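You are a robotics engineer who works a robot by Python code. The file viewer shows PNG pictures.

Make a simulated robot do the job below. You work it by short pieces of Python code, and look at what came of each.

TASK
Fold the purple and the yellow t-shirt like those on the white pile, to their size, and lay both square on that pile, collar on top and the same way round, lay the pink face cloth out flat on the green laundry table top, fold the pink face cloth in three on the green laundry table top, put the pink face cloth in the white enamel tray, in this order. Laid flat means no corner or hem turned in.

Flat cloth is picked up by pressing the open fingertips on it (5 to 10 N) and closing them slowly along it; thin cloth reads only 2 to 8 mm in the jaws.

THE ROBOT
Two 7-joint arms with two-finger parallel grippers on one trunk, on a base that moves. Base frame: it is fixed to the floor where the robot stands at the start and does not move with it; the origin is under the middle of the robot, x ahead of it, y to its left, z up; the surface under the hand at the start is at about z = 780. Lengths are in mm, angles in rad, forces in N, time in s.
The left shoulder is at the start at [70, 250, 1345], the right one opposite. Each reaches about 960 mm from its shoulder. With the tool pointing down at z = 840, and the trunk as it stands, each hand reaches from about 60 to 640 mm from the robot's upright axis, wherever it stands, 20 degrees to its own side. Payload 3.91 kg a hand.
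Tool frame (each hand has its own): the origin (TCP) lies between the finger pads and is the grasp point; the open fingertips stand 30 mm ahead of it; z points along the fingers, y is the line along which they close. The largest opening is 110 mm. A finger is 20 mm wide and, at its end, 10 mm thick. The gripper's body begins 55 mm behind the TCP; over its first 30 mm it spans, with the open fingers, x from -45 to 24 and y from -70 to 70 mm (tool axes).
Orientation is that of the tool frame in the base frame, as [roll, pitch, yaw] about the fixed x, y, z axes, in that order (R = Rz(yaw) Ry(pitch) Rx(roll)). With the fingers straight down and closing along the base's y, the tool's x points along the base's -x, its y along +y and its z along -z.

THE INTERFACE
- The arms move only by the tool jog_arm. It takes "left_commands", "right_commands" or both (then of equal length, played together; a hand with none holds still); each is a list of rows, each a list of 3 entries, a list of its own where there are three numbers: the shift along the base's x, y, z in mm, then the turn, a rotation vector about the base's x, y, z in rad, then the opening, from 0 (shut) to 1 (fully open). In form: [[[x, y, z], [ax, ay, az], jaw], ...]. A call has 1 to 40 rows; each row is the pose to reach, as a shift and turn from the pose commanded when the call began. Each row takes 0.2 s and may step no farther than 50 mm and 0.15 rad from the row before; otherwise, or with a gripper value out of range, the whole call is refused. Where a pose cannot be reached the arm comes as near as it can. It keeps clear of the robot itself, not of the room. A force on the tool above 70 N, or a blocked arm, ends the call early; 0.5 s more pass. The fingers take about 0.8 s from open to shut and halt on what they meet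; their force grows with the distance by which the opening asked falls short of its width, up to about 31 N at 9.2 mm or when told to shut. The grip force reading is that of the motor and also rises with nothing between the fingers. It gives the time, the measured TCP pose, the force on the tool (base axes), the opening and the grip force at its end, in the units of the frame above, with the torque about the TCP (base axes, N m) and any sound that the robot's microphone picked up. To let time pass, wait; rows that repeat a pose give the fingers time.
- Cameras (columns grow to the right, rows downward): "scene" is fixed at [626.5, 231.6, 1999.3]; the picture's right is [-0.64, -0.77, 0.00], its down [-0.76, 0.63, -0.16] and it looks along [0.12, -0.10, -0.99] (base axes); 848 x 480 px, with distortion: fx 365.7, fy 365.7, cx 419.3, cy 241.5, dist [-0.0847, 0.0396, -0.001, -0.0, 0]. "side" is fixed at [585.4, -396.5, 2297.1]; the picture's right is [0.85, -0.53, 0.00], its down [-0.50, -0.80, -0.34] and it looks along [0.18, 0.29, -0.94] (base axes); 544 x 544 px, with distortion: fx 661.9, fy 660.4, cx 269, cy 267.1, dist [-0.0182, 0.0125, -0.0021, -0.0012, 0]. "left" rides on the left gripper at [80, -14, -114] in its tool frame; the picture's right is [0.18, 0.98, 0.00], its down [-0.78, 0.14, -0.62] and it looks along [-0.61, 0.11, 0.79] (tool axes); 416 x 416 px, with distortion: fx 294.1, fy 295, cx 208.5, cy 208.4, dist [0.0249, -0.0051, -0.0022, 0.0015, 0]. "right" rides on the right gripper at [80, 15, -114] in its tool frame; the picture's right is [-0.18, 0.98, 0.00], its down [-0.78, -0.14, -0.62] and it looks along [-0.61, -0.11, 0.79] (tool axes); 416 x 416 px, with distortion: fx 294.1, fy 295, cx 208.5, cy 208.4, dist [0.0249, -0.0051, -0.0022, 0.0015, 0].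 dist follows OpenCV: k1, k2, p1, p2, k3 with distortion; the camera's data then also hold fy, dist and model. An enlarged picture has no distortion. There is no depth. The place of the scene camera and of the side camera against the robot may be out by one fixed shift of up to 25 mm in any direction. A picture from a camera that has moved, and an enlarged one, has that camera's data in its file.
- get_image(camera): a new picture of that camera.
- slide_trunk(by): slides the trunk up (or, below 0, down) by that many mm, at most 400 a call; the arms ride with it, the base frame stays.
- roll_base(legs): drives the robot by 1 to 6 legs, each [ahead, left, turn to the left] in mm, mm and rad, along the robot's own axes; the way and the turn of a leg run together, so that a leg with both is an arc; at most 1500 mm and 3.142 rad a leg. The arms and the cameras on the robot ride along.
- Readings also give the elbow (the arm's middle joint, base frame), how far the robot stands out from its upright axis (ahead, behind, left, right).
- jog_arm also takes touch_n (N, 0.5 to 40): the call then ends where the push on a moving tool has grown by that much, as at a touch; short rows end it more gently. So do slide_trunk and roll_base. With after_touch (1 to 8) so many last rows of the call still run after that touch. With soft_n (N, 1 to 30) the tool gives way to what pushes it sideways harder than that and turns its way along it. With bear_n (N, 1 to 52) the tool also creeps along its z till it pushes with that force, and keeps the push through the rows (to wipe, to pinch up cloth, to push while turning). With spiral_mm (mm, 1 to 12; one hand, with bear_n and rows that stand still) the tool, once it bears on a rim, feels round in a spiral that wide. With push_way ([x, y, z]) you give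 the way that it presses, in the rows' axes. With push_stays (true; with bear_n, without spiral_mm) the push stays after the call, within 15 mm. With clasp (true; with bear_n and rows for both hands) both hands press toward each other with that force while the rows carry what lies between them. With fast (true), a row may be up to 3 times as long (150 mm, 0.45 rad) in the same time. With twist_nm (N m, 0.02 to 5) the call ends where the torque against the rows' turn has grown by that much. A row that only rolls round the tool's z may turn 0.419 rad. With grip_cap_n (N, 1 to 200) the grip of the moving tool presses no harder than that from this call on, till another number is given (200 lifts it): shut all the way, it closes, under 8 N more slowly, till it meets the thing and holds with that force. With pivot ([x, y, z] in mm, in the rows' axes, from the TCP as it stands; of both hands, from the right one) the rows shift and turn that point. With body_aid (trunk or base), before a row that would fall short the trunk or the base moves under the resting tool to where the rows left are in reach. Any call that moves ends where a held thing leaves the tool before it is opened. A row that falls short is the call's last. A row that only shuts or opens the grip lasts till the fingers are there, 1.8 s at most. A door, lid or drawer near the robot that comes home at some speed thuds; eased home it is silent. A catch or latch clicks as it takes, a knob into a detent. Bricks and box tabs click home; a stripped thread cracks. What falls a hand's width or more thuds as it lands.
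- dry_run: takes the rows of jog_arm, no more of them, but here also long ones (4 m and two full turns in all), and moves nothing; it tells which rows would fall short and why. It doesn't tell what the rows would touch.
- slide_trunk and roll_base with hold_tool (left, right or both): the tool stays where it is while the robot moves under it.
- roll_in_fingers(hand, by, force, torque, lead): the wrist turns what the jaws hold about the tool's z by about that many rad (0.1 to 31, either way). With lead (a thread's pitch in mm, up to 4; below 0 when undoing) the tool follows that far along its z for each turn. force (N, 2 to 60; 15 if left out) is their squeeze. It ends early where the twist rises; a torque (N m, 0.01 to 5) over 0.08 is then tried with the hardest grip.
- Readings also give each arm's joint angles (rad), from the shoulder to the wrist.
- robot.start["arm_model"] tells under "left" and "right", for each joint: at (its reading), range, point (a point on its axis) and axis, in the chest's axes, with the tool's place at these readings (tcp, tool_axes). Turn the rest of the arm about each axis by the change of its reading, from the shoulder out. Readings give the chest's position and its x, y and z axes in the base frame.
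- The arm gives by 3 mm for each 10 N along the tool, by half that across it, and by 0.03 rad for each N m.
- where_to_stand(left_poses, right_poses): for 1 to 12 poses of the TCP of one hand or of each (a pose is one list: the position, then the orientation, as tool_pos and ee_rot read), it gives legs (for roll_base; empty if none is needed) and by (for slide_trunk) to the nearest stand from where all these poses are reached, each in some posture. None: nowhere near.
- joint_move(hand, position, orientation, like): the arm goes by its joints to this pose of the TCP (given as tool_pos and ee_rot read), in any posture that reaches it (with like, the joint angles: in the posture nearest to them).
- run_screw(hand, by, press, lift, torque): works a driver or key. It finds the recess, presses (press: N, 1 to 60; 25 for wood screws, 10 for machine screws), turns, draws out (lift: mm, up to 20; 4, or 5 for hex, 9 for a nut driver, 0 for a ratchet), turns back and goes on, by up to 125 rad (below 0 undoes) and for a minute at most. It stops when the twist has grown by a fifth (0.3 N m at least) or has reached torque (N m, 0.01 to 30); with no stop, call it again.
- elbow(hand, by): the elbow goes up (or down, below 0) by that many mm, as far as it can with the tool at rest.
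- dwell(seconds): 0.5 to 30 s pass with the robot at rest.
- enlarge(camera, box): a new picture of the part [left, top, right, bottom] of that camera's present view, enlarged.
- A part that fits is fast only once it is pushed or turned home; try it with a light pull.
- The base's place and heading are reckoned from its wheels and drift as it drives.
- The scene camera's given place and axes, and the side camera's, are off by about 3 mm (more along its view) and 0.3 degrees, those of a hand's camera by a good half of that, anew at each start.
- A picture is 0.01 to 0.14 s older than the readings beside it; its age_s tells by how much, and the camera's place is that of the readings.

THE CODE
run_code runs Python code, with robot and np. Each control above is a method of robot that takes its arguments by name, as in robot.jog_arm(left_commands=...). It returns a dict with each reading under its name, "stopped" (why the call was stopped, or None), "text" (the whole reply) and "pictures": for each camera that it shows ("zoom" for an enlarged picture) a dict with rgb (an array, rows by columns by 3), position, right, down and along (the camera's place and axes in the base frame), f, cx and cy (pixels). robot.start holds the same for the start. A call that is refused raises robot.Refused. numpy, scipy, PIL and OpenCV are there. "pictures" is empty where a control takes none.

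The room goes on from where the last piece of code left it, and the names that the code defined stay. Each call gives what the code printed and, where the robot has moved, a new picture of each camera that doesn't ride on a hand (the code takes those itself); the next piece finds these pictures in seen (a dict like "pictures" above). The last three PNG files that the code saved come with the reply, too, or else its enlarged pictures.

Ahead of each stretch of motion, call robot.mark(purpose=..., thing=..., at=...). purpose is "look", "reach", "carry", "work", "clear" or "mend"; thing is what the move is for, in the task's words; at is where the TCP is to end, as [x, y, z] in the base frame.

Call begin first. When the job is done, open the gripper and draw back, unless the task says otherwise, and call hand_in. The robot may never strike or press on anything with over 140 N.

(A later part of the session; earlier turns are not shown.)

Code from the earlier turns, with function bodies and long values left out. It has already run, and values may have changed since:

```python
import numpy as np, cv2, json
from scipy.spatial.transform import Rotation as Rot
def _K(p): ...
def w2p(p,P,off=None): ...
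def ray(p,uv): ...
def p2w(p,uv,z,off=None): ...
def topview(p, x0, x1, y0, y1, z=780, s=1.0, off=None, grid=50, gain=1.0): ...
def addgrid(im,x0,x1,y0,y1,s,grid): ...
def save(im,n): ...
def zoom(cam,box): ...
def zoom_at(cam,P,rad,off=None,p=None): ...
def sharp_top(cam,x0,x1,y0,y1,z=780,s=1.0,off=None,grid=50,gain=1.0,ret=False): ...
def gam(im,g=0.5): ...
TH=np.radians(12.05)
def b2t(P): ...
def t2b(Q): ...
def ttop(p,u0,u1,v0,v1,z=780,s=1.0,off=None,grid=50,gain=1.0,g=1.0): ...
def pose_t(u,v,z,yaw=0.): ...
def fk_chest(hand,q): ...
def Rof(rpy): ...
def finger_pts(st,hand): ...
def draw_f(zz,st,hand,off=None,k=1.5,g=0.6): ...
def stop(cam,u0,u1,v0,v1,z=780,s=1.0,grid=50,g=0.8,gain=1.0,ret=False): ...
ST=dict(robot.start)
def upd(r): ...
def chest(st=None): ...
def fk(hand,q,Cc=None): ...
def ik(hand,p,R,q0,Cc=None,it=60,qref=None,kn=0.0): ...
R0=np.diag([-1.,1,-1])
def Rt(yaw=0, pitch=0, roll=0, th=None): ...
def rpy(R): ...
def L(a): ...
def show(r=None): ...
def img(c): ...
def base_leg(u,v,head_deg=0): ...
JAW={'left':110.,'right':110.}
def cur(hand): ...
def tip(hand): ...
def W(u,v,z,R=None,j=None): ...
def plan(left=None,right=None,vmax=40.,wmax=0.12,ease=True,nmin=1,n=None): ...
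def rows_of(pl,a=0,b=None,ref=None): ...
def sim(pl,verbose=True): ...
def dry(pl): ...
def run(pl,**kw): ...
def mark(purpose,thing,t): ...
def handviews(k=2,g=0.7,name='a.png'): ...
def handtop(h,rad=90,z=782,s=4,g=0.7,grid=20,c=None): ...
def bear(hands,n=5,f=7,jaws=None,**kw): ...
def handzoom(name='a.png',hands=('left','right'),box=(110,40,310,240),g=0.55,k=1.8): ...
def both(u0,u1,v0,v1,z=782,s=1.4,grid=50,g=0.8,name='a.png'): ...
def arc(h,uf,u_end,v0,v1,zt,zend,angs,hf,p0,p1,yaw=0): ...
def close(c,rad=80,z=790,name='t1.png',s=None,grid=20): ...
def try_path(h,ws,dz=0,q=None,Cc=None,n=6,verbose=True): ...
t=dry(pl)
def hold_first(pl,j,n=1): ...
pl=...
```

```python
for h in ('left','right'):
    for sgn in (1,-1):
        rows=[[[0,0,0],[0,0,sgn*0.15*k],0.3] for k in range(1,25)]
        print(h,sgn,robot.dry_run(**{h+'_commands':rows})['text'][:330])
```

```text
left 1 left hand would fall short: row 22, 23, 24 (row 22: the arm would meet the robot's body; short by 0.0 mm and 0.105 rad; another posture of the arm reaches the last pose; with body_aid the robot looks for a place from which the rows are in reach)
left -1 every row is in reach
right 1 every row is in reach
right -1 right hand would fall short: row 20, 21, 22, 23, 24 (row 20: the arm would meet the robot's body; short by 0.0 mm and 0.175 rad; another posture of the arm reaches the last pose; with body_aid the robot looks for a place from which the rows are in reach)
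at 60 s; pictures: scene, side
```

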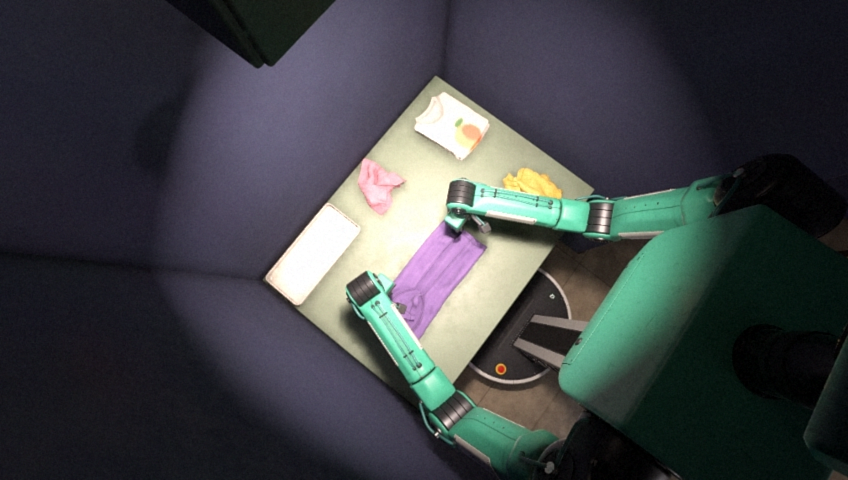

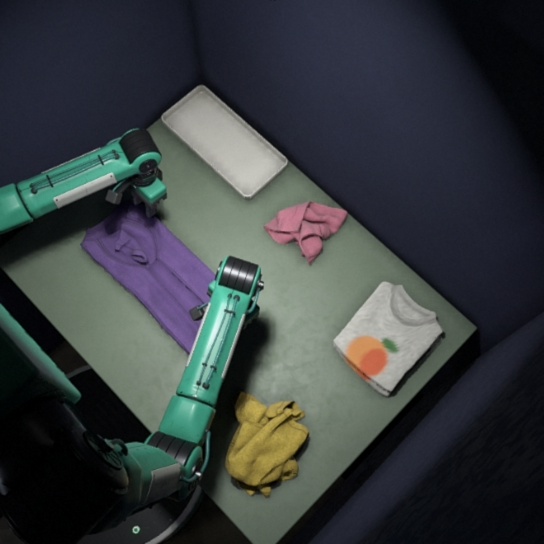

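```python
mark('mend','purple t-shirt',[745,128,832])
pl=plan(left=[W(650,130,855,Rt(0,10),36),W(617,128,825,Rt(0,15)),W(620,128,804,Rt(0,15)),W(680,128,804,Rt(0,8)),W(738,128,805,Rt(0,0)),W(742,135,850,Rt(-15,0),45)],vmax=25); sim(pl); dry(pl)
run(pl); show()
both(520,820,-240,320,s=1.8,name='t1.png')
```

```text
sim left n 17 err [0.01 0.  ] elbow v 238.0 273.0 z 1108.0 wrist u< 765.0 v 127.0 144.0 qend [ 0.15  0.32 -0.45  1.49  0.35 -1.49  0.12]
 dry: every row is in reach
  >> ["left joints allow a turn about the tool's z of: [3.665, -2.269]"]
L tip [743.1 135.5 849.9] z [-0.  0. -1.] y [0.26 0.97 0.  ] w 43.9 F [-0.2 -0.3 -0.2] g 0.0 elb [ 397.  266. 1121.] q [ 0.16  0.32 -0.46  1.48  0.36 -1.49  0.12]
R tip [ 699.2 -199.6  865.1] z [-0.18 -0.   -0.98] y [-0.  1. -0.] w 34.5 F [0.2 0.1 0. ] g 0.1 elb [ 406. -368. 1102.] q [ 0.15  0.06 -0.48  1.47  0.2  -1.73  0.48]
t 64.4 base [ 256. -103.] 0.8 chest z 1494.8 stopped None
at 64 s; pictures: scene, side, t1.png
```

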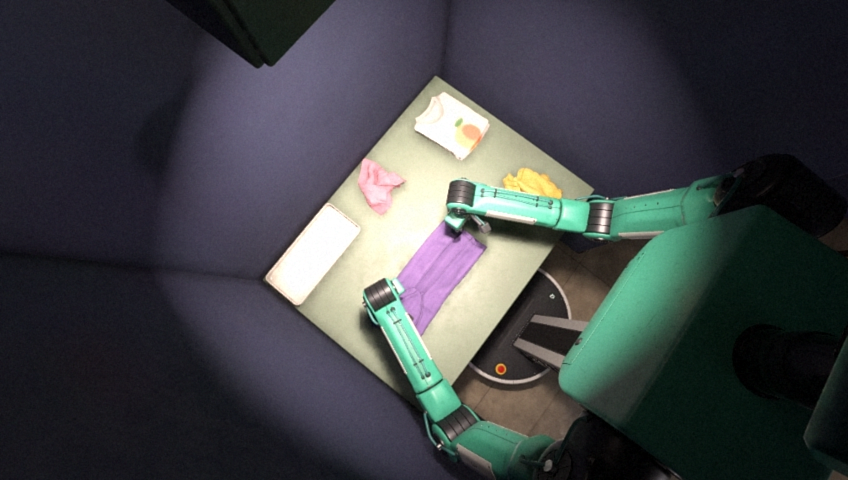

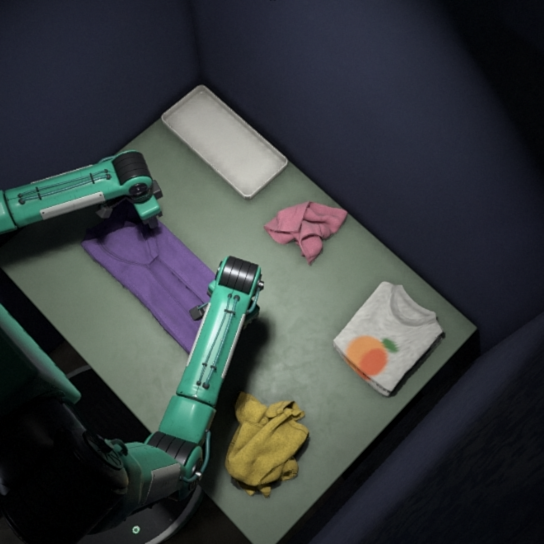

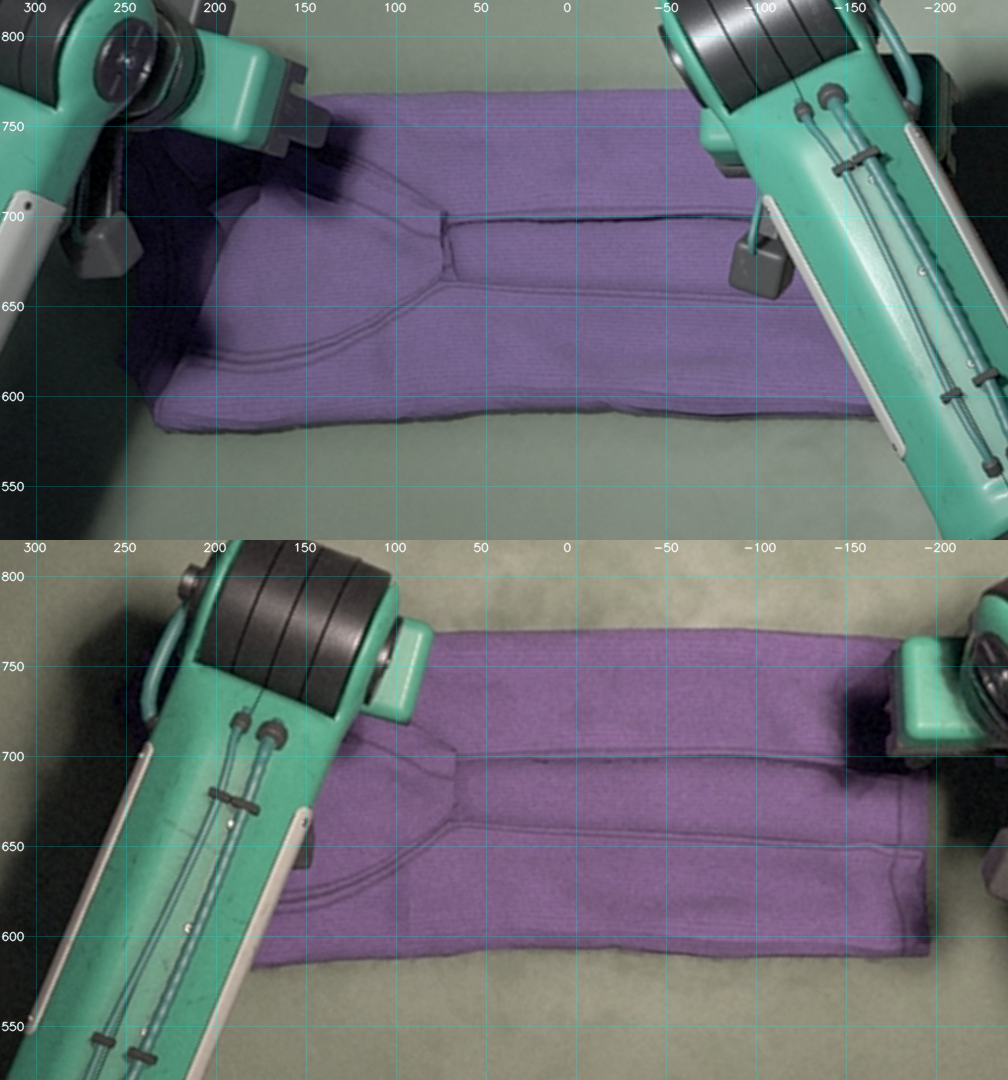

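```python
def rot_path(c0,c1,off,yaw0,z,ang,n=6):
    out=[]
    for k in range(n+1):
        f=k/n; a=np.radians(ang*f); c=np.array(c0)+(np.array(c1)-np.array(c0))*f
        p=c+np.array([[np.cos(a),-np.sin(a)],[np.sin(a),np.cos(a)]])@np.array(off)
        out.append(W(p[0],p[1],z,Rt(yaw0+ang*f)))
    return out
for y0 in (-45,-90):
    print(y0); try_path('left',rot_path((678,31),(668,-100),(-5,140),y0,790,89,3))
for y0 in (-45,0):
    print(y0); try_path('right',rot_path((678,31),(668,-100),(0,-160),y0,790,89,3))
```

```text
-45
l [673. 171. 790.] err 0.0 0.0 elb [ 358.  320. 1136.] wr [ 673.  171. 1010.] [ 0.06  0.48 -0.59  1.46  0.45 -1.27 -0.32]
l [601.02861566 106.50731306 790.        ] err 0.0 0.0 elb [ 284.  268. 1115.] wr [ 601.  107. 1010.] [-0.14  0.33 -0.5   1.61  0.23 -1.34  0.22]
l [548.36223968  10.77188349 790.        ] err 0.0 0.0 elb [ 228.  170. 1106.] wr [ 548.   11. 1010.] [-0.28  0.08 -0.46  1.65 -0.05 -1.36  0.71]
l [ 527.93406065 -102.55590157  790.        ] err 0.0 0.0 elb [ 210.   52. 1122.] wr [ 528. -103. 1010.] [-0.34 -0.21 -0.43  1.53 -0.34 -1.32  1.2 ]
-90
l [673. 171. 790.] err 0.0 0.0 elb [ 389.  356. 1161.] wr [ 673.  171. 1010.] [ 0.17  0.58 -0.81  1.46  0.56 -1.2  -0.96]
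l [601.02861566 106.50731306 790.        ] err 0.0 0.0 elb [ 322.  318. 1133.] wr [ 601.  106. 1010.] [-0.03  0.48 -0.72  1.61  0.35 -1.28 -0.39]
l [548.36223968  10.77188349 790.        ] err 0.0 0.0 elb [ 266.  230. 1107.] wr [ 548.   11. 1010.] [-0.18  0.24 -0.66  1.65  0.08 -1.36  0.13]
l [ 527.93406065 -102.55590157  790.        ] err 0.0 0.0 elb [ 240.  111. 1104.] wr [ 528. -103. 1010.] [-0.25 -0.06 -0.62  1.53 -0.19 -1.37  0.61]
-45
r [ 678. -129.  790.] err 0.0 0.0 elb [ 353. -280. 1103.] wr [ 678. -129. 1010.] [ 0.02 -0.17 -0.37  1.29 -0.15 -1.37  1.21]
r [ 753.85918431 -151.69380484  790.        ] err 0.0 0.0 elb [ 436. -313. 1112.] wr [ 754. -152. 1010.] [ 0.23 -0.08 -0.46  1.1   0.04 -1.35  0.74]
r [ 808.957197  -137.9401477  790.       ] err 0.0 0.0 elb [ 506. -308. 1140.] wr [ 809. -138. 1010.] [ 0.42 -0.08 -0.57  0.86  0.17 -1.27  0.27]
r [ 827.97563123 -102.79238503  790.        ] err 0.0 0.0 elb [ 544. -283. 1166.] wr [ 828. -103. 1010.] [ 0.54 -0.14 -0.68  0.67  0.26 -1.19 -0.19]
0
r [ 678. -129.  790.] err 0.0 0.0 elb [ 380. -331. 1099.] wr [ 678. -129. 1010.] [ 0.09 -0.03 -0.59  1.29  0.03 -1.38  0.6 ]
r [ 753.85918431 -151.69380484  790.        ] err 0.0 0.0 elb [ 461. -352. 1118.] wr [ 754. -152. 1010.] [ 0.3   0.03 -0.68  1.1   0.22 -1.33  0.09]
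r [ 808.957197  -137.9401477  790.       ] err 0.0 0.0 elb [ 526. -334. 1148.] wr [ 809. -138. 1010.] [ 0.48 -0.01 -0.79  0.86  0.35 -1.24 -0.41]
r [ 827.97563123 -102.79238503  790.        ] err 0.0 0.0 elb [ 560. -299. 1173.] wr [ 828. -103. 1010.] [ 0.59 -0.09 -0.89  0.67  0.44 -1.16 -0.9 ]
at 64 s; pictures: none, as the robot has not moved
```

```python
def swivel(h,q,ang,Cc=None):
    # turn the elbow about the shoulder-wrist line by ang (deg, >0 = outward)
    q=np.array(q,float); p,R,pts,axs=fk(h,q,Cc); n=max(1,int(abs(ang)/2)); sg=1 if h=='left' else -1
    for i in range(n):
        pp,RR,pts,axs=fk(h,q,Cc); J=np.r_[np.cross(axs,pp-pts).T/300,axs.T]; nv=np.linalg.svd(J)[2][-1]
        a=pts[5]-pts[1]; a/=np.linalg.norm(a); e=pts[3]-pts[1]; e-=a*(a@e)
        de=(fk(h,q+1e-3*nv,Cc)[2][3]-pts[3])/1e-3; rate=(np.cross(a,e)@de)/(e@e)
        q=q+nv*np.radians(ang/n)*sg/rate; q=ik(h,p,R,q,Cc)[0]
    return q
ql=np.array(ST['left_joint angles'])
for a in (0,-5,-10,-15,-20,-25,-30): print(a,b2t(fk('left',swivel('left',ql,a))[2][3]).round(1))
def Rside(h,pitch,yaw=0,splay=0):
    # closing along u, camera outward; pitch>0: fingers point away from the robot; splay>0: fingers point inward
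    sg=1 if h=='left' else -1
    return Rot.from_euler('z',TH+np.radians(yaw)).as_matrix()@Rot.from_euler('y',-np.radians(pitch)).as_matrix()@Rot.from_euler('x',-sg*np.radians(splay)).as_matrix()@Rot.from_euler('z',-sg*np.pi/2).as_matrix()@R0
print(b2t(Rside('left',0)[:,0]).round(2),b2t(Rside('left',30,0,10)[:,2]).round(2),b2t(Rside('right',0)[:,0]).round(2))
q=swivel('left',ql,-15)
q=try_path('left',rot_path((678,31),(668,-90),(-5,135),-80,790,89,3),q=q)
q=try_path('left',[W(870,-32,790,Rside('left',-5,0,12)),W(665,-32,950,Rside('left',20,0,12)),W(470,-32,810,Rside('left',45,0,12)),W(660,-32,790,Rside('left',-5,0,12))],q=q)
q=try_path('right',rot_path((678,31),(668,-90),(0,-160),-45,790,89,3))
q=try_path('right',[W(870,-148,790,Rside('right',-5,0,12)),W(665,-148,950,Rside('right',20,0,12)),W(470,-148,810,Rside('right',45,0,12)),W(660,-148,790,Rside('right',-5,0,12))],q=q)
```

```text
0 [ 396.6  266.5 1120.7]
-5 [ 389.1  247.7 1113.7]
-10 [ 382.8  228.1 1108. ]
-15 [ 377.7  207.9 1103.5]
-20 [ 373.9  187.1 1100.2]
-25 [ 371.3  166.  1098.3]
-30 [ 370.1  144.7 1097.6]
[-0.  1.  0.] [ 0.49 -0.17 -0.85] [-0. -1.  0.]
l [673. 166. 790.] err 0.0 0.0 elb [ 352.  308. 1130.] wr [ 673.  166. 1010.] [ 0.05  0.44 -0.55  1.46  0.42 -1.29 -0.96]
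l [603.50338184 105.49604833 790.        ] err 0.0 0.0 elb [ 279.  254. 1111.] wr [ 604.  105. 1010.] [-0.15  0.3  -0.45  1.61  0.2  -1.35 -0.44]
l [552.66298542  14.88833721 790.        ] err 0.0 0.0 elb [ 224.  157. 1106.] wr [ 553.   15. 1010.] [-0.29  0.05 -0.41  1.65 -0.07 -1.36  0.04]
l [532.93329912 -92.64316361 790.        ] err 0.0 0.0 elb [ 208.   43. 1125.] wr [ 533.  -93. 1010.] [-0.35 -0.24 -0.38  1.54 -0.35 -1.31  0.53]
l [870. -32. 790.] err 0.0 0.0 elb [ 587.  105. 1198.] wr [ 889.   14. 1004.] [ 0.69 -0.09 -0.55  0.41  0.57 -1.1  -1.37]
l [665. -32. 950.] err 0.0 0.0 elb [ 314.  256. 1110.] wr [ 591.   14. 1152.] [-0.05  0.31 -0.68  1.98  0.14 -1.34 -0.88]
l [470. -32. 810.] err 0.0 0.0 elb [  78.  194. 1180.] wr [318.  14. 962.] [-0.7   0.15 -0.52  1.66 -1.11 -0.32 -0.31]
l [660. -32. 790.] err 0.0 0.0 elb [ 397.  229. 1111.] wr [ 679.   14. 1004.] [ 0.16  0.24 -0.77  1.37  0.52 -1.28 -0.95]
r [ 678. -129.  790.] err 0.0 0.0 elb [ 353. -280. 1103.] wr [ 678. -129. 1010.] [ 0.02 -0.17 -0.37  1.29 -0.15 -1.37  1.21]
r [ 753.85918431 -148.36047151  790.        ] err 0.0 0.0 elb [ 437. -310. 1112.] wr [ 754. -148. 1010.] [ 0.23 -0.08 -0.46  1.1   0.03 -1.34  0.74]
r [ 808.957197   -131.27348103  790.        ] err 0.0 0.0 elb [ 508. -303. 1141.] wr [ 809. -131. 1010.] [ 0.43 -0.09 -0.57  0.85  0.16 -1.26  0.28]
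r [827.97563123 -92.79238503 790.        ] err 0.0 0.0 elb [ 547. -274. 1170.] wr [ 828.  -93. 1010.] [ 0.55 -0.16 -0.68  0.63  0.25 -1.18 -0.18]
r [ 870. -148.  790.] err 0.0 0.0 elb [ 594. -304. 1201.] wr [ 889. -194. 1004.] [ 0.69 -0.09 -0.64  0.4   0.65 -1.08 -1.3 ]
r [ 665. -148.  950.] err 0.0 0.0 elb [ 354. -475. 1115.] wr [ 591. -194. 1152.] [ 0.03  0.35 -0.8   1.97  0.13 -1.34 -0.72]
r [ 470. -148.  810.] err 0.0 0.0 elb [ 142. -456. 1156.] wr [ 318. -194.  962.] [-0.54  0.29 -0.82  1.63 -1.17 -0.6  -0.03]
r [ 660. -148.  790.] err 0.0 0.0 elb [ 418. -433. 1113.] wr [ 679. -194. 1004.] [ 0.19  0.24 -0.84  1.36  0.54 -1.25 -0.87]
at 64 s; pictures: none, as the robot has not moved
```

```python
mark('reach','purple t-shirt',[673,166,825])
r=upd(robot.roll_base(legs=[base_leg(285,-150)])); 
r=upd(robot.elbow(hand='left',by=-17)); show()
pl=plan(left=[W(673,166,815,Rt(-85),100)],right=[W(678,-129,815,Rt(-45),110)],vmax=35); sim(pl); dry(pl)
```

```text
L tip [776.1  81.  849.8] z [-0.  0. -1.] y [0.27 0.96 0.  ] w 43.9 F [-0.2 -0.2  0.1] g 0.0 elb [ 418.  176. 1108.] q [ 0.11  0.21 -0.3   1.48  0.23 -1.52 -0.  ]
R tip [ 727.5 -253.3  864.9] z [-0.18 -0.   -0.98] y [ 0.01  1.   -0.  ] w 34.5 F [0.  0.2 0.1] g 0.0 elb [ 432. -417. 1103.] q [ 0.15  0.06 -0.48  1.46  0.2  -1.73  0.48]
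t 66.9 base [ 284. -152.] 0.0 chest z 1495.2 stopped None
 sim left n 13 err [0. 0.] elbow v 181.0 323.0 z 1108.0 wrist u< 770.0 v 83.0 166.0 qend [-0.04  0.62 -0.56  1.62  0.52 -1.26 -0.99]
 sim right n 13 err [0. 0.] elbow v -413.0 -305.0 z 1099.0 wrist u< 760.0 v -249.0 -129.0 qend [-0.04 -0.23 -0.46  1.37 -0.22 -1.43  1.28]
 dry: every row is in reach
at 67 s; pictures: scene, side
```

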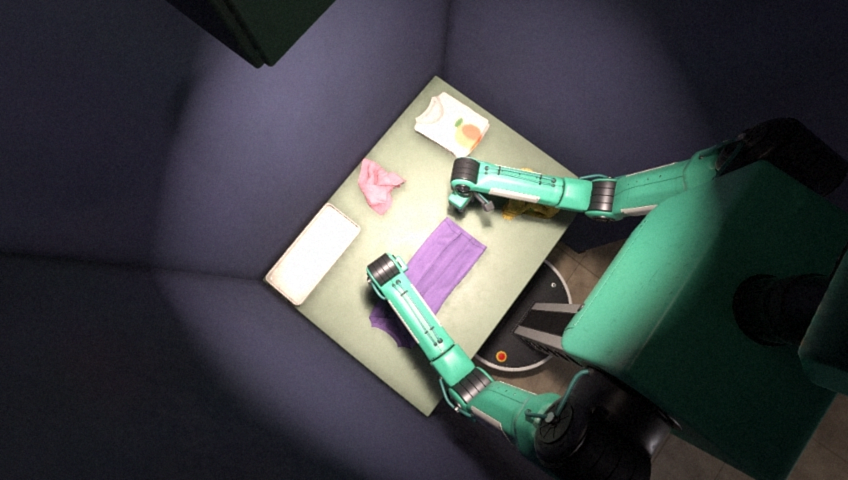

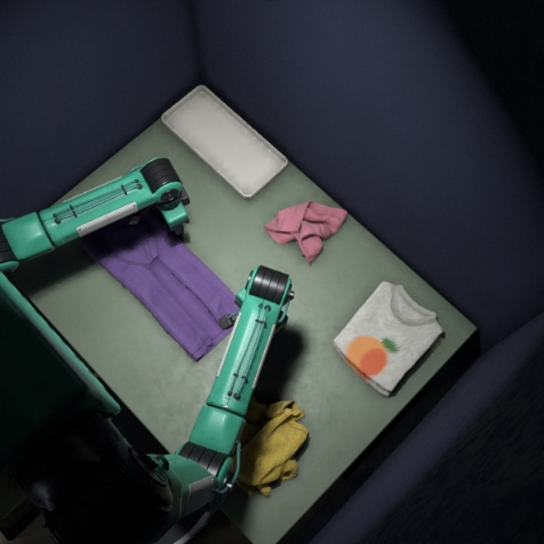

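```python
pl=plan(left=[W(673,163,822,Rt(-45),110),W(673,163,797)],right=[W(678,-129,822,Rt(-45),110),W(678,-129,790)],vmax=35); res=sim(pl); t=dry(pl)
q=try_path('left',rot_path((678,31),(668,-110),(-5,132),-45,790,89,3),q=res['left'][1][-1])
if res['left'][0][:,3,1].max()<295 and 'every' in t:
    run(pl); show()
    bear(['left','right'],n=5,f=4); show()
    both(400,950,-280,320,s=1.3,name='t1.png')
```

```text
sim left n 10 err [0. 0.] elbow v 185.0 276.0 z 1108.0 wrist u< 763.0 v 89.0 163.0 qend [-0.11  0.46 -0.36  1.56  0.4  -1.3  -0.46]
 sim right n 10 err [0. 0.] elbow v -408.0 -306.0 z 1099.0 wrist u< 756.0 v -241.0 -129.0 qend [-0.02 -0.22 -0.46  1.28 -0.21 -1.36  1.29]
 dry: every row is in reach
l [673. 163. 790.] err 0.0 0.0 elb [ 338.  265. 1132.] wr [ 673.  163. 1010.] [-0.09  0.45 -0.37  1.53  0.4  -1.29 -0.47]
l [604.98824154  96.22262282 790.        ] err 0.0 0.0 elb [ 265.  197. 1118.] wr [ 605.   96. 1010.] [-0.28  0.26 -0.27  1.67  0.17 -1.33  0.03]
l [5.55243433e+02 2.48761096e-02 7.90000000e+02] err 0.0 0.0 elb [ 213.   87. 1121.] wr [ 555.    0. 1010.] [-0.41 -0.01 -0.24  1.71 -0.11 -1.32  0.49]
l [ 535.93284221 -112.69552083  790.        ] err 0.0 0.0 elb [ 202.  -33. 1149.] wr [ 536. -113. 1010.] [-0.47 -0.32 -0.23  1.62 -0.41 -1.24  0.98]
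  >> ["left joints allow a turn about the tool's z of: [3.84, -2.443]", "right joints allow a turn about the tool's z of: [0.0, -5.585]"]
L tip [673.3 162.4 796.8] z [-0. -0. -1.] y [ 0.71  0.71 -0.  ] w 107.9 F [-0.1 -0.1  0.2] g 0.0 elb [ 336.  269. 1134.] q [-0.1   0.46 -0.37  1.56  0.4  -1.3  -0.45]
R tip [ 679.7 -129.6  789.4] z [-0. -0. -1.] y [ 0.71  0.7  -0.  ] w 108.3 F [ 0.  -0.3  0.4] g 0.1 elb [ 381. -333. 1102.] q [ 0.02 -0.15 -0.56  1.27 -0.12 -1.37  1.38]
t 70.1 base [ 284. -152.] 0.0 chest z 1495.1 stopped None
L tip [673.6 162.9 790.7] z [ 0. -0. -1.] y [ 0.71  0.71 -0.  ] w 107.9 F [-0.3 -0.3  0.7] g 0.3 elb [ 337.  267. 1133.] q [-0.1   0.46 -0.37  1.54  0.4  -1.28 -0.46]
R tip [ 679.7 -130.   783.9] z [-0. -0. -1.] y [ 0.71  0.7  -0.  ] w 108.3 F [-0.  -0.1  0.6] g 0.0 elb [ 383. -332. 1102.] q [ 0.03 -0.15 -0.56  1.25 -0.12 -1.36  1.38]
t 71.4 base [ 284. -152.] 0.0 chest z 1495.1 stopped None
at 71 s; pictures: scene, side, t1.png
```

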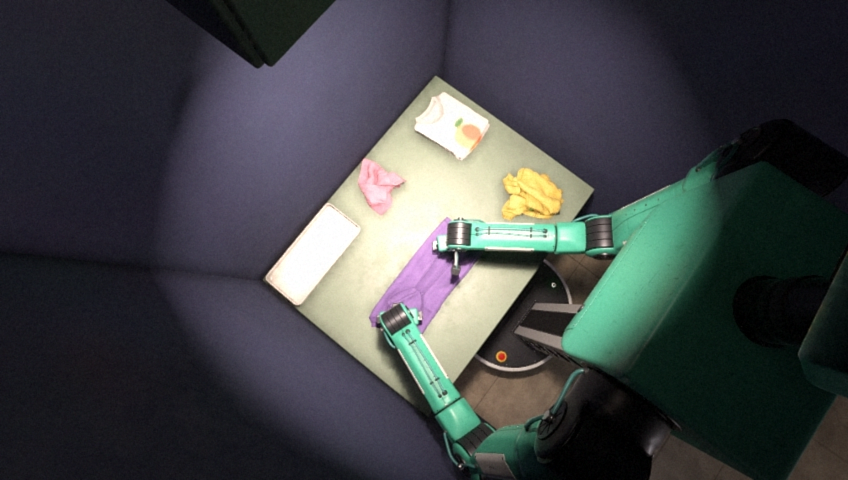

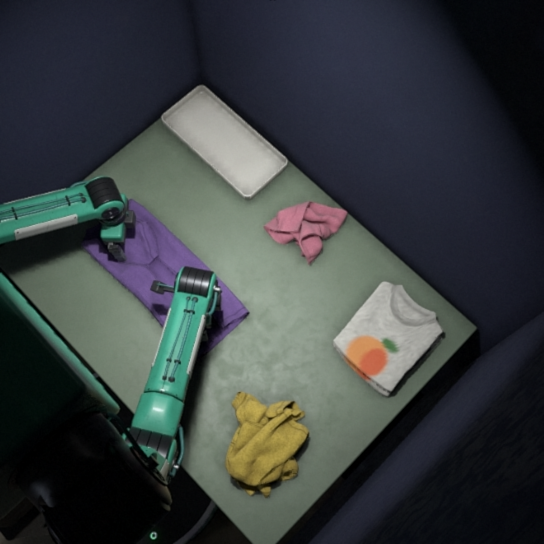

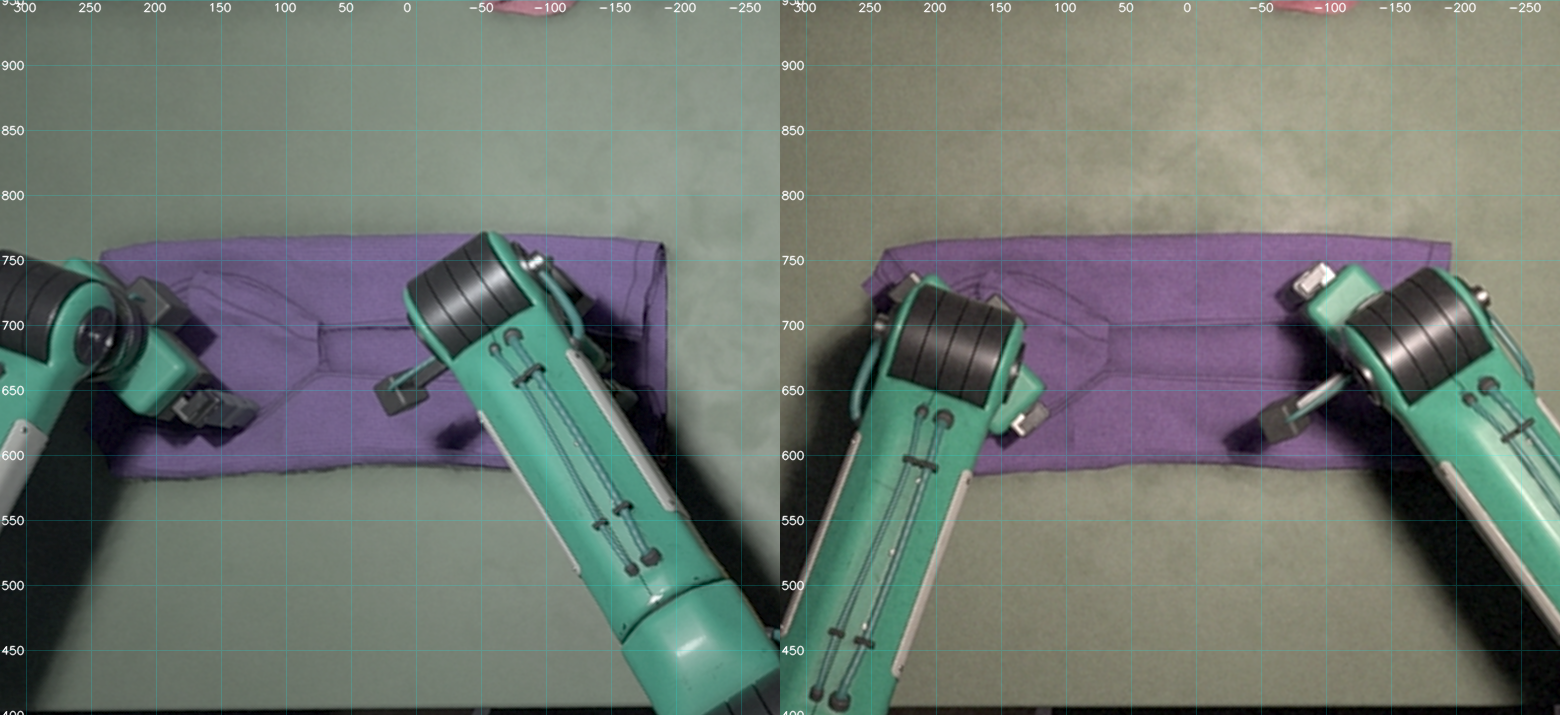

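```python
mark('work','purple t-shirt',[536,-113,815])
c0=np.array([678,31.]); c1=(668,-112); ang=88.8
tl,tr=tip('left'),tip('right')
wl=rot_path(c0,c1,tl[:2]-c0,-45,tl[2],ang,8)[1:]; wr=rot_path(c0,c1,tr[:2]-c0,-45,tr[2],ang,8)[1:]
pl=plan(left=wl,right=wr,vmax=20,wmax=0.09); sim(pl); t=dry(pl)
if 'every' in t:
    run(hold_first(pl,110,n=5),bear_n=4); show()
    both(400,950,-400,150,s=1.3,name='t1.png')
```

```text
sim left n 22 err [0. 0.] elbow v -33.0 266.0 z 1116.0 wrist u< 667.0 v -113.0 161.0 qend [-0.47 -0.32 -0.24  1.63 -0.41 -1.24  0.98]
 sim right n 22 err [0.02 0.  ] elbow v -360.0 -322.0 z 1103.0 wrist u< 825.0 v -156.0 -114.0 qend [ 0.53 -0.16 -0.85  0.68  0.32 -1.17 -0.07]
 dry: every row is in reach
  >> ["left joints allow a turn about the tool's z of: [5.76, 0.0]", "right joints allow a turn about the tool's z of: [0.524, -3.316]", 'the left upper arm leant on something, up to 42 N', 'hardest press of base, trunk or arm so far: 38 N', 'stops so far: 1', 'stopped in row 25 (right hand): the arm was blocked; the commanded pose is now the measured one']
L tip [542.6 -59.8 788.3] z [ 0.01 -0.   -1.  ] y [-0.5   0.87 -0.01] w 107.9 F [-0.4 -0.3  2.6] g 0.1 elb [ 199.   23. 1134.] q [-0.45 -0.18 -0.24  1.68 -0.27 -1.27  0.74]
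R tip [ 825.6 -130.   782. ] z [-0.01 -0.   -1.  ] y [-0.51  0.86 -0.  ] w 108.3 F [-1.3 -0.1  2.4] g 0.1 elb [ 554. -332. 1155.] q [ 0.49 -0.14 -0.77  0.73  0.26 -1.21  0.12]
t 76.8 base [ 284. -152.] 0.0 chest z 1495.1 stopped stopped in row 25 (right hand): the arm was blocked; the commanded pose is now the measured one
at 77 s; hardest press of base, trunk or arm so far: 38 N; pictures: scene, side, t1.png
```

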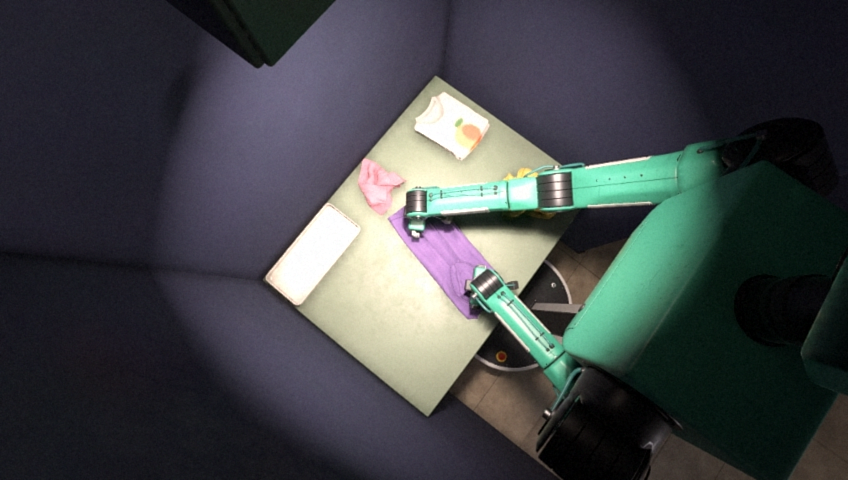

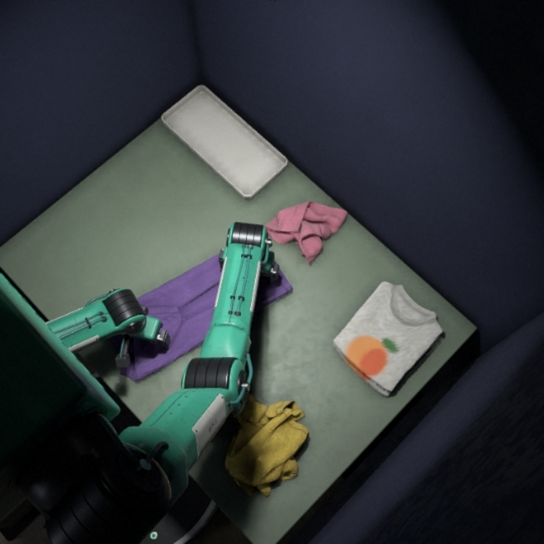

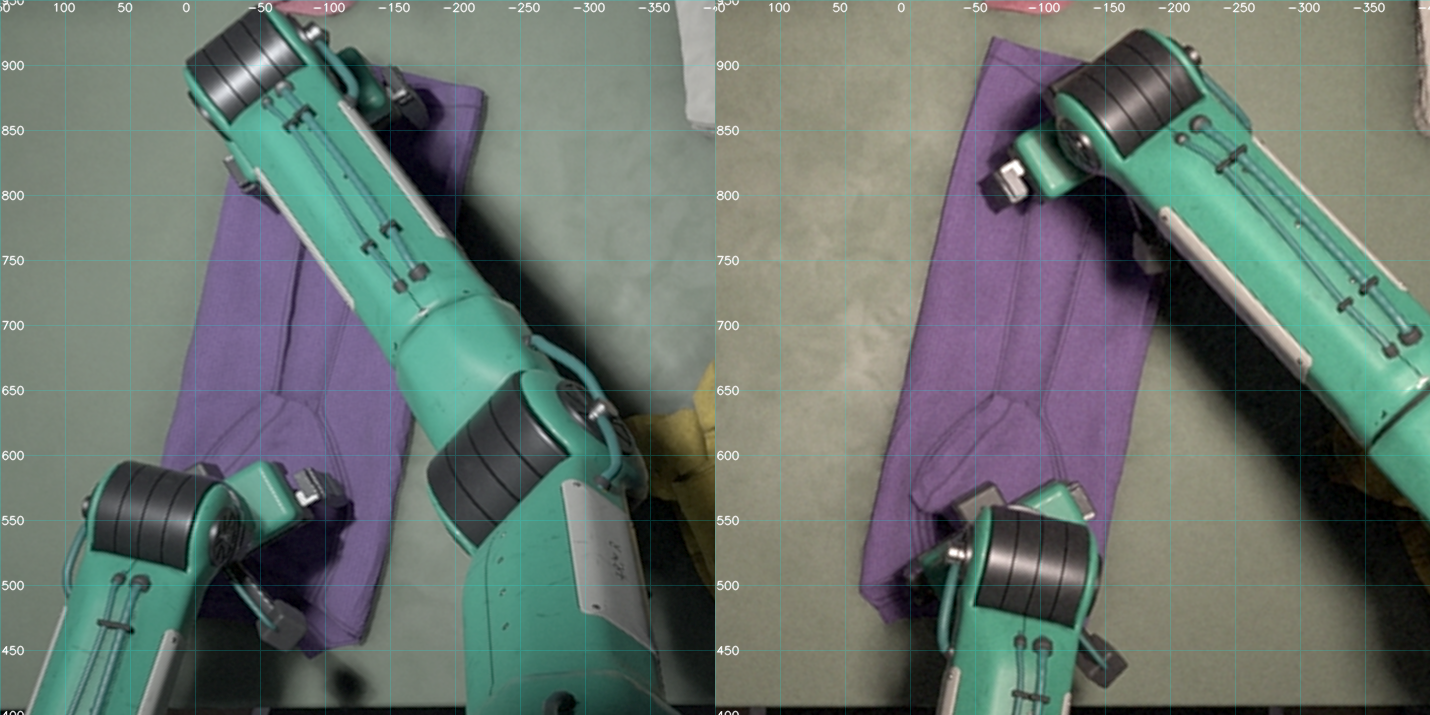

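```python
def sim(pl,verbose=True):
    res={}
    for h,(tcp,rr,jj) in pl.items():
        q=np.array(ST[h+'_joint angles']); pm,Rm=cur(h); pf,Rf,_,_=fk(h,q); d=pf-pm; dR=Rf@Rm.T
        E=[];Q=[];err=[]
        for p,R in zip(tcp,rr):
            q,e1,e2,pts=ik(h,p+d,dR@R,q,it=30); E.append(b2t(pts)); Q.append(q); err.append((e1,e2))
        E=np.array(E);Q=np.array(Q);err=np.array(err); res[h]=(E,Q,err)
        if verbose: print(' sim',h,'n',len(tcp),'err',err.max(0).round(2),'elbow v',E[:,3,1].min().round(),E[:,3,1].max().round(),'z',E[:,3,2].min().round(),'wrist u<',E[:,5,0].max().round(),'v',E[:,5,1].min().round(),E[:,5,1].max().round(),'q2min',Q[:,1].min().round(2),'q4min',Q[:,3].min().round(2),'|q6|',np.abs(Q[:,5]).min().round(2),np.abs(Q[:,5]).max().round(2),'qend',Q[-1].round(2))
    if len(res)==2 and verbose:
        def chain(E,tcp): 
            P=np.concatenate([E[:,[3,5]],b2t(tcp)[:,None]],1)
            return np.concatenate([P[:,:1]+(P[:,1:2]-P[:,:1])*np.linspace(0,1,12)[None,:,None],P[:,1:2]+(P[:,2:3]-P[:,1:2])*np.linspace(0,0.6,5)[None,:,None]],1)
        A=chain(res['left'][0],pl['left'][0]);B=chain(res['right'][0],pl['right'][0])
        print('  arms min axis distance',np.linalg.norm(A[:,:,None]-B[:,None],axis=-1).min().round())
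    return res
def frame(c,ang):
    a=np.array([np.cos(np.radians(ang)),np.sin(np.radians(ang))]); n=np.array([-a[1],a[0]]); c=np.array(c,float)
    return lambda s,t: c+a*s+n*t
AX=-13.3; F=frame((900,-143),AX)
pL=F(-25,56); pR=F(-25,-56); print(pL,pR)
pl=plan(left=[W(548,-55,825,Rt(25),100),W(720,-20,885,Rside('left',0,AX+55,5),60),W(*pL,890,Rside('left',0,AX,10),34)],
        right=[W(826,-132,815,Rt(33),100),W(845,-175,868,Rside('right',0,AX-18,6),60),W(*pR,885,Rside('right',0,AX,10),34)],vmax=40,wmax=0.13)
sim(pl); t=dry(pl)
```

```text
[888.55331346 -82.75073969] [ 862.7877429  -191.74677345]
 sim left n 23 err [0.01 0.  ] elbow v 25.0 178.0 z 1099.0 wrist u< 895.0 v -58.0 -3.0 q2min -0.17 q4min 1.08 |q6| 1.31 1.56 qend [ 0.55  0.12 -0.69  1.08  0.59 -1.42 -1.3 ]
 sim right n 23 err [0.01 0.  ] elbow v -454.0 -339.0 z 1142.0 wrist u< 851.0 v -229.0 -130.0 q2min -0.13 q4min 0.8 |q6| 1.25 1.38 qend [ 0.52  0.16 -0.84  1.21  0.59 -1.33 -0.67]
  arms min axis distance 149.0
 dry: every row is in reach
at 77 s; hardest press of base, trunk or arm so far: 38 N; pictures: scene, side
```

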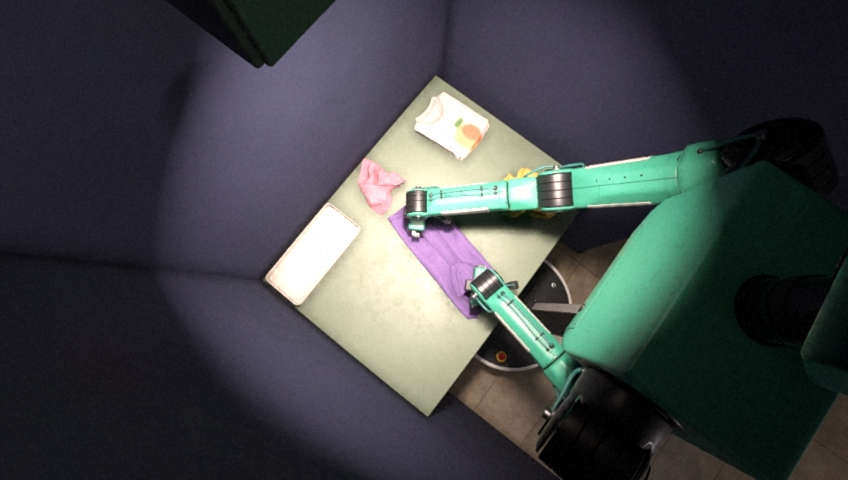

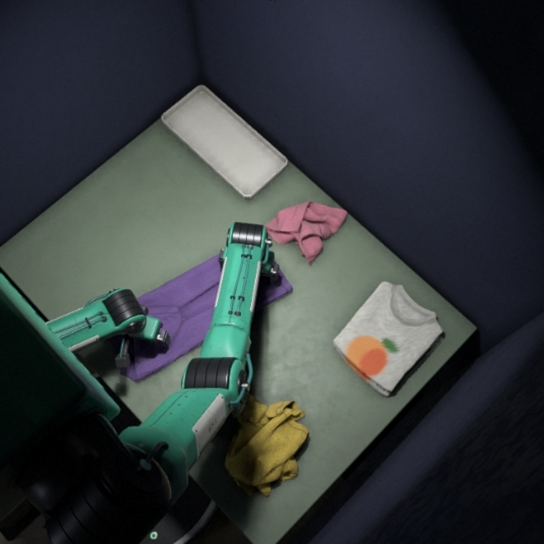

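```python
mark('reach','purple t-shirt',[*pL,812])
run(pl); show()
r=upd(robot.slide_trunk(by=-70)); show()
def handtop(h,rad=90,z=782,s=4,g=0.7,grid=20,c=None):
    t=tip(h) if c is None else c; p=img(h); u0,u1,v0,v1=t[0]-rad,t[0]+rad,t[1]-rad,t[1]+rad
    im=ttop(p,u0,u1,v0,v1,z,s,None,grid,1.0,g)
    for q in finger_pts(ST,h):
        q=b2t(q); pts=np.c_[(v1-q[:,1])*s,(u1-q[:,0])*s]; cv2.polylines(im,[pts.round().astype(np.int32)],True,(255,255,0),1)
    return im
save(np.hstack([handtop('left',z=786),handtop('right',z=783)]),'t2.png'); both(400,950,-400,150,s=1.3,name='t1.png')
```

```text
>> ["left joints allow a turn about the tool's z of: [1.92, -2.443]", "right joints allow a turn about the tool's z of: [2.269, -2.618]", 'the left upper arm leant on something, up to 29 N', 'hardest press of base, trunk or arm so far: 38 N', 'stops so far: 1']
L tip [887.3 -82.4 888.8] z [-0.04 -0.17 -0.98] y [ 0.97 -0.23 -0.  ] w 33.8 F [-0.1 -0.2  0.2] g 0.1 elb [ 573.  135. 1162.] q [ 0.54  0.13 -0.7   1.1   0.6  -1.42 -1.28]
R tip [ 862.1 -189.8  884.4] z [ 0.04  0.17 -0.99] y [-0.97  0.23  0.  ] w 34.0 F [0.  0.1 0.3] g 0.0 elb [ 561. -453. 1155.] q [ 0.51  0.16 -0.84  1.22  0.58 -1.34 -0.67]
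t 82.7 base [ 284. -152.] 0.0 chest z 1495.0 stopped None
L tip [886.6 -81.9 819.9] z [-0.04 -0.17 -0.98] y [ 0.97 -0.23 -0.  ] w 33.8 F [ 0.3 -0.3 -0.3] g 0.0 elb [ 572.  135. 1090.] q [ 0.54  0.13 -0.69  1.11  0.59 -1.43 -1.29]
R tip [ 861.8 -191.4  815.2] z [ 0.04  0.17 -0.99] y [-0.97  0.23  0.  ] w 34.0 F [0.1 0.1 0.2] g 0.0 elb [ 561. -455. 1086.] q [ 0.51  0.17 -0.84  1.22  0.59 -1.34 -0.66]
t 84.1 base [ 284. -152.] 0.0 chest z 1424.8 stopped None
at 84 s; hardest press of base, trunk or arm so far: 38 N; pictures: scene, side, t2.png, t1.png
```

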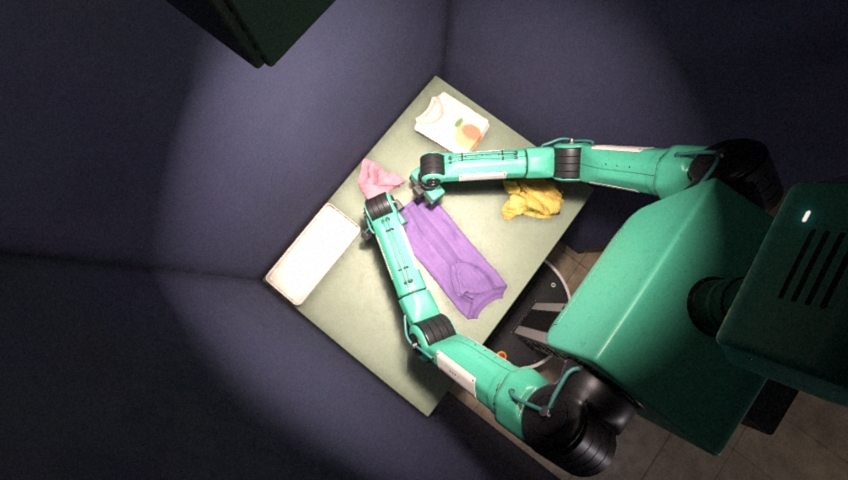

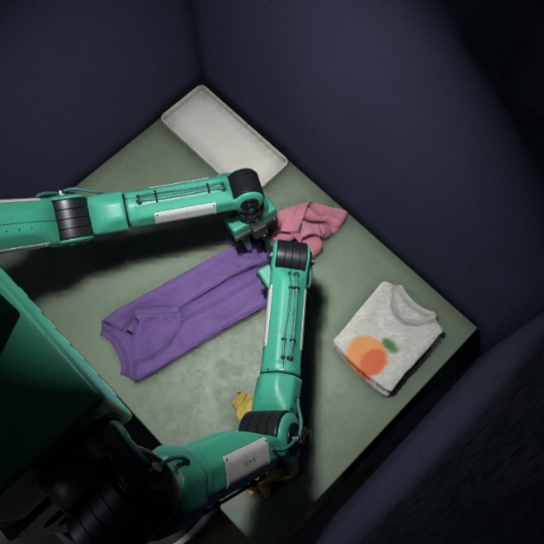

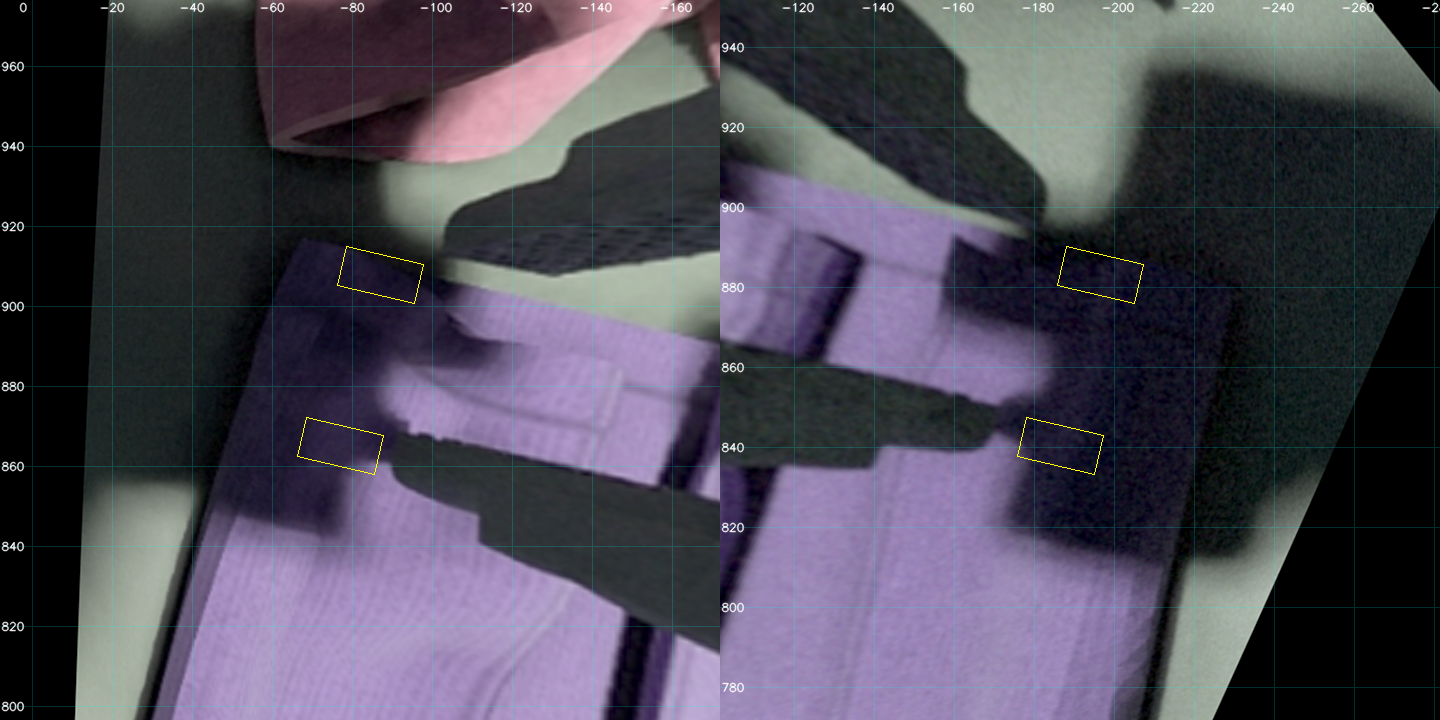

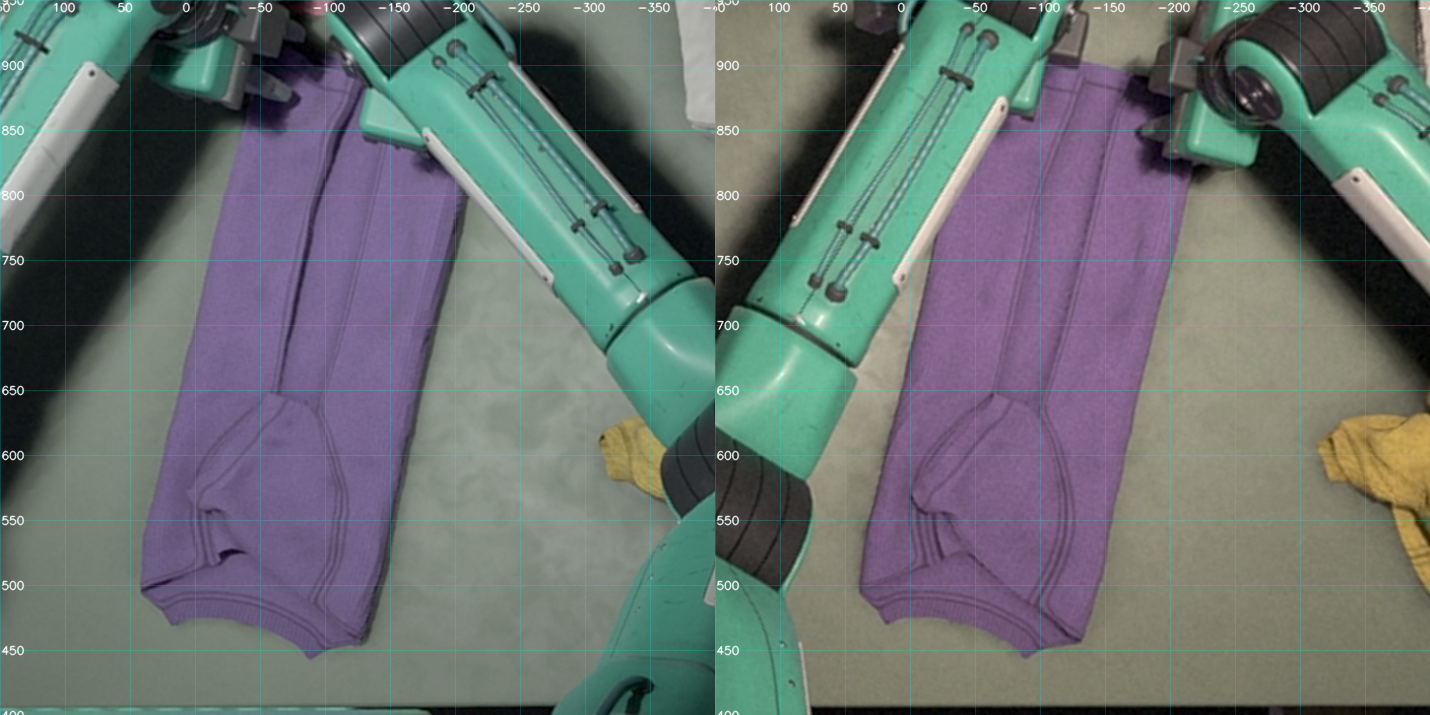

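```python
def run(pl,**kw):
    n=len(next(iter(pl.values()))[0]); a=0; ref=None
    while a<n:
        b=min(n,a+40)
        r=upd(robot.jog_arm(**rows_of(pl,a,b,ref),**kw))
        for h in pl: JAW[h]=pl[h][2][b-1]
        report(r)
        if r['stopped']: break
        ref={h:(pl[h][0][b-1],pl[h][1][b-1]) for h in pl}; a=b
    return r
def report(r):
    extra=[l for l in r['text'].split('\n') if not l.startswith(('left_','right_','time','trunk travel','robot x','stands out','chest ','left joints','right joints','stops so far: 1','hardest press of base, trunk or arm so far: 38'))]
    if extra: print('  >>',extra)
def bear(hands,n=5,f=7,jaws=None,**kw):
    rows={}
    for h in hands:
        js=[JAW[h]]*n if jaws is None else jaws[h] if isinstance(jaws,dict) else jaws
        rows[h+'_commands']=[[[0,0,0],[0,0,0],float(j/110.)] for j in js]; JAW[h]=js[-1]
    r=upd(robot.jog_arm(**rows,bear_n=f,**kw)); report(r); return r
def press(hands,f=7,n=4,tries=3,**kw):
    for i in range(tries):
        bear(hands,n=n,f=f,push_way=[0,0,-1],**kw)
        if all(ST[h+'_wrist_force'][2]>0.7*f for h in hands): break
pl=plan(left=[W(881.5,-80.5,790)],right=[W(858.5,-192,784)],vmax=15); run(pl)
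press(['left','right']); show()
save(np.hstack([handtop('left',rad=60,s=6,z=786),handtop('right',rad=60,s=6,z=782)]),'t1.png')
```

```text
L tip [882.3 -81.2 789.3] z [-0.04 -0.17 -0.98] y [ 0.97 -0.23  0.  ] w 33.6 F [-0.6  0.2  7.8] g 0.0 elb [ 569.  127. 1088.] q [ 0.53  0.11 -0.7   1.02  0.58 -1.35 -1.32]
R tip [ 858.7 -191.3  784.6] z [ 0.05  0.17 -0.98] y [-0.97  0.23 -0.01] w 34.3 F [ 0.8 -0.8  6.5] g 0.1 elb [ 557. -447. 1082.] q [ 0.5   0.15 -0.85  1.14  0.58 -1.26 -0.7 ]
t 86.0 base [ 284. -152.] 0.0 chest z 1424.8 stopped None
at 86 s; hardest press of base, trunk or arm so far: 38 N; pictures: scene, side, t1.png
```

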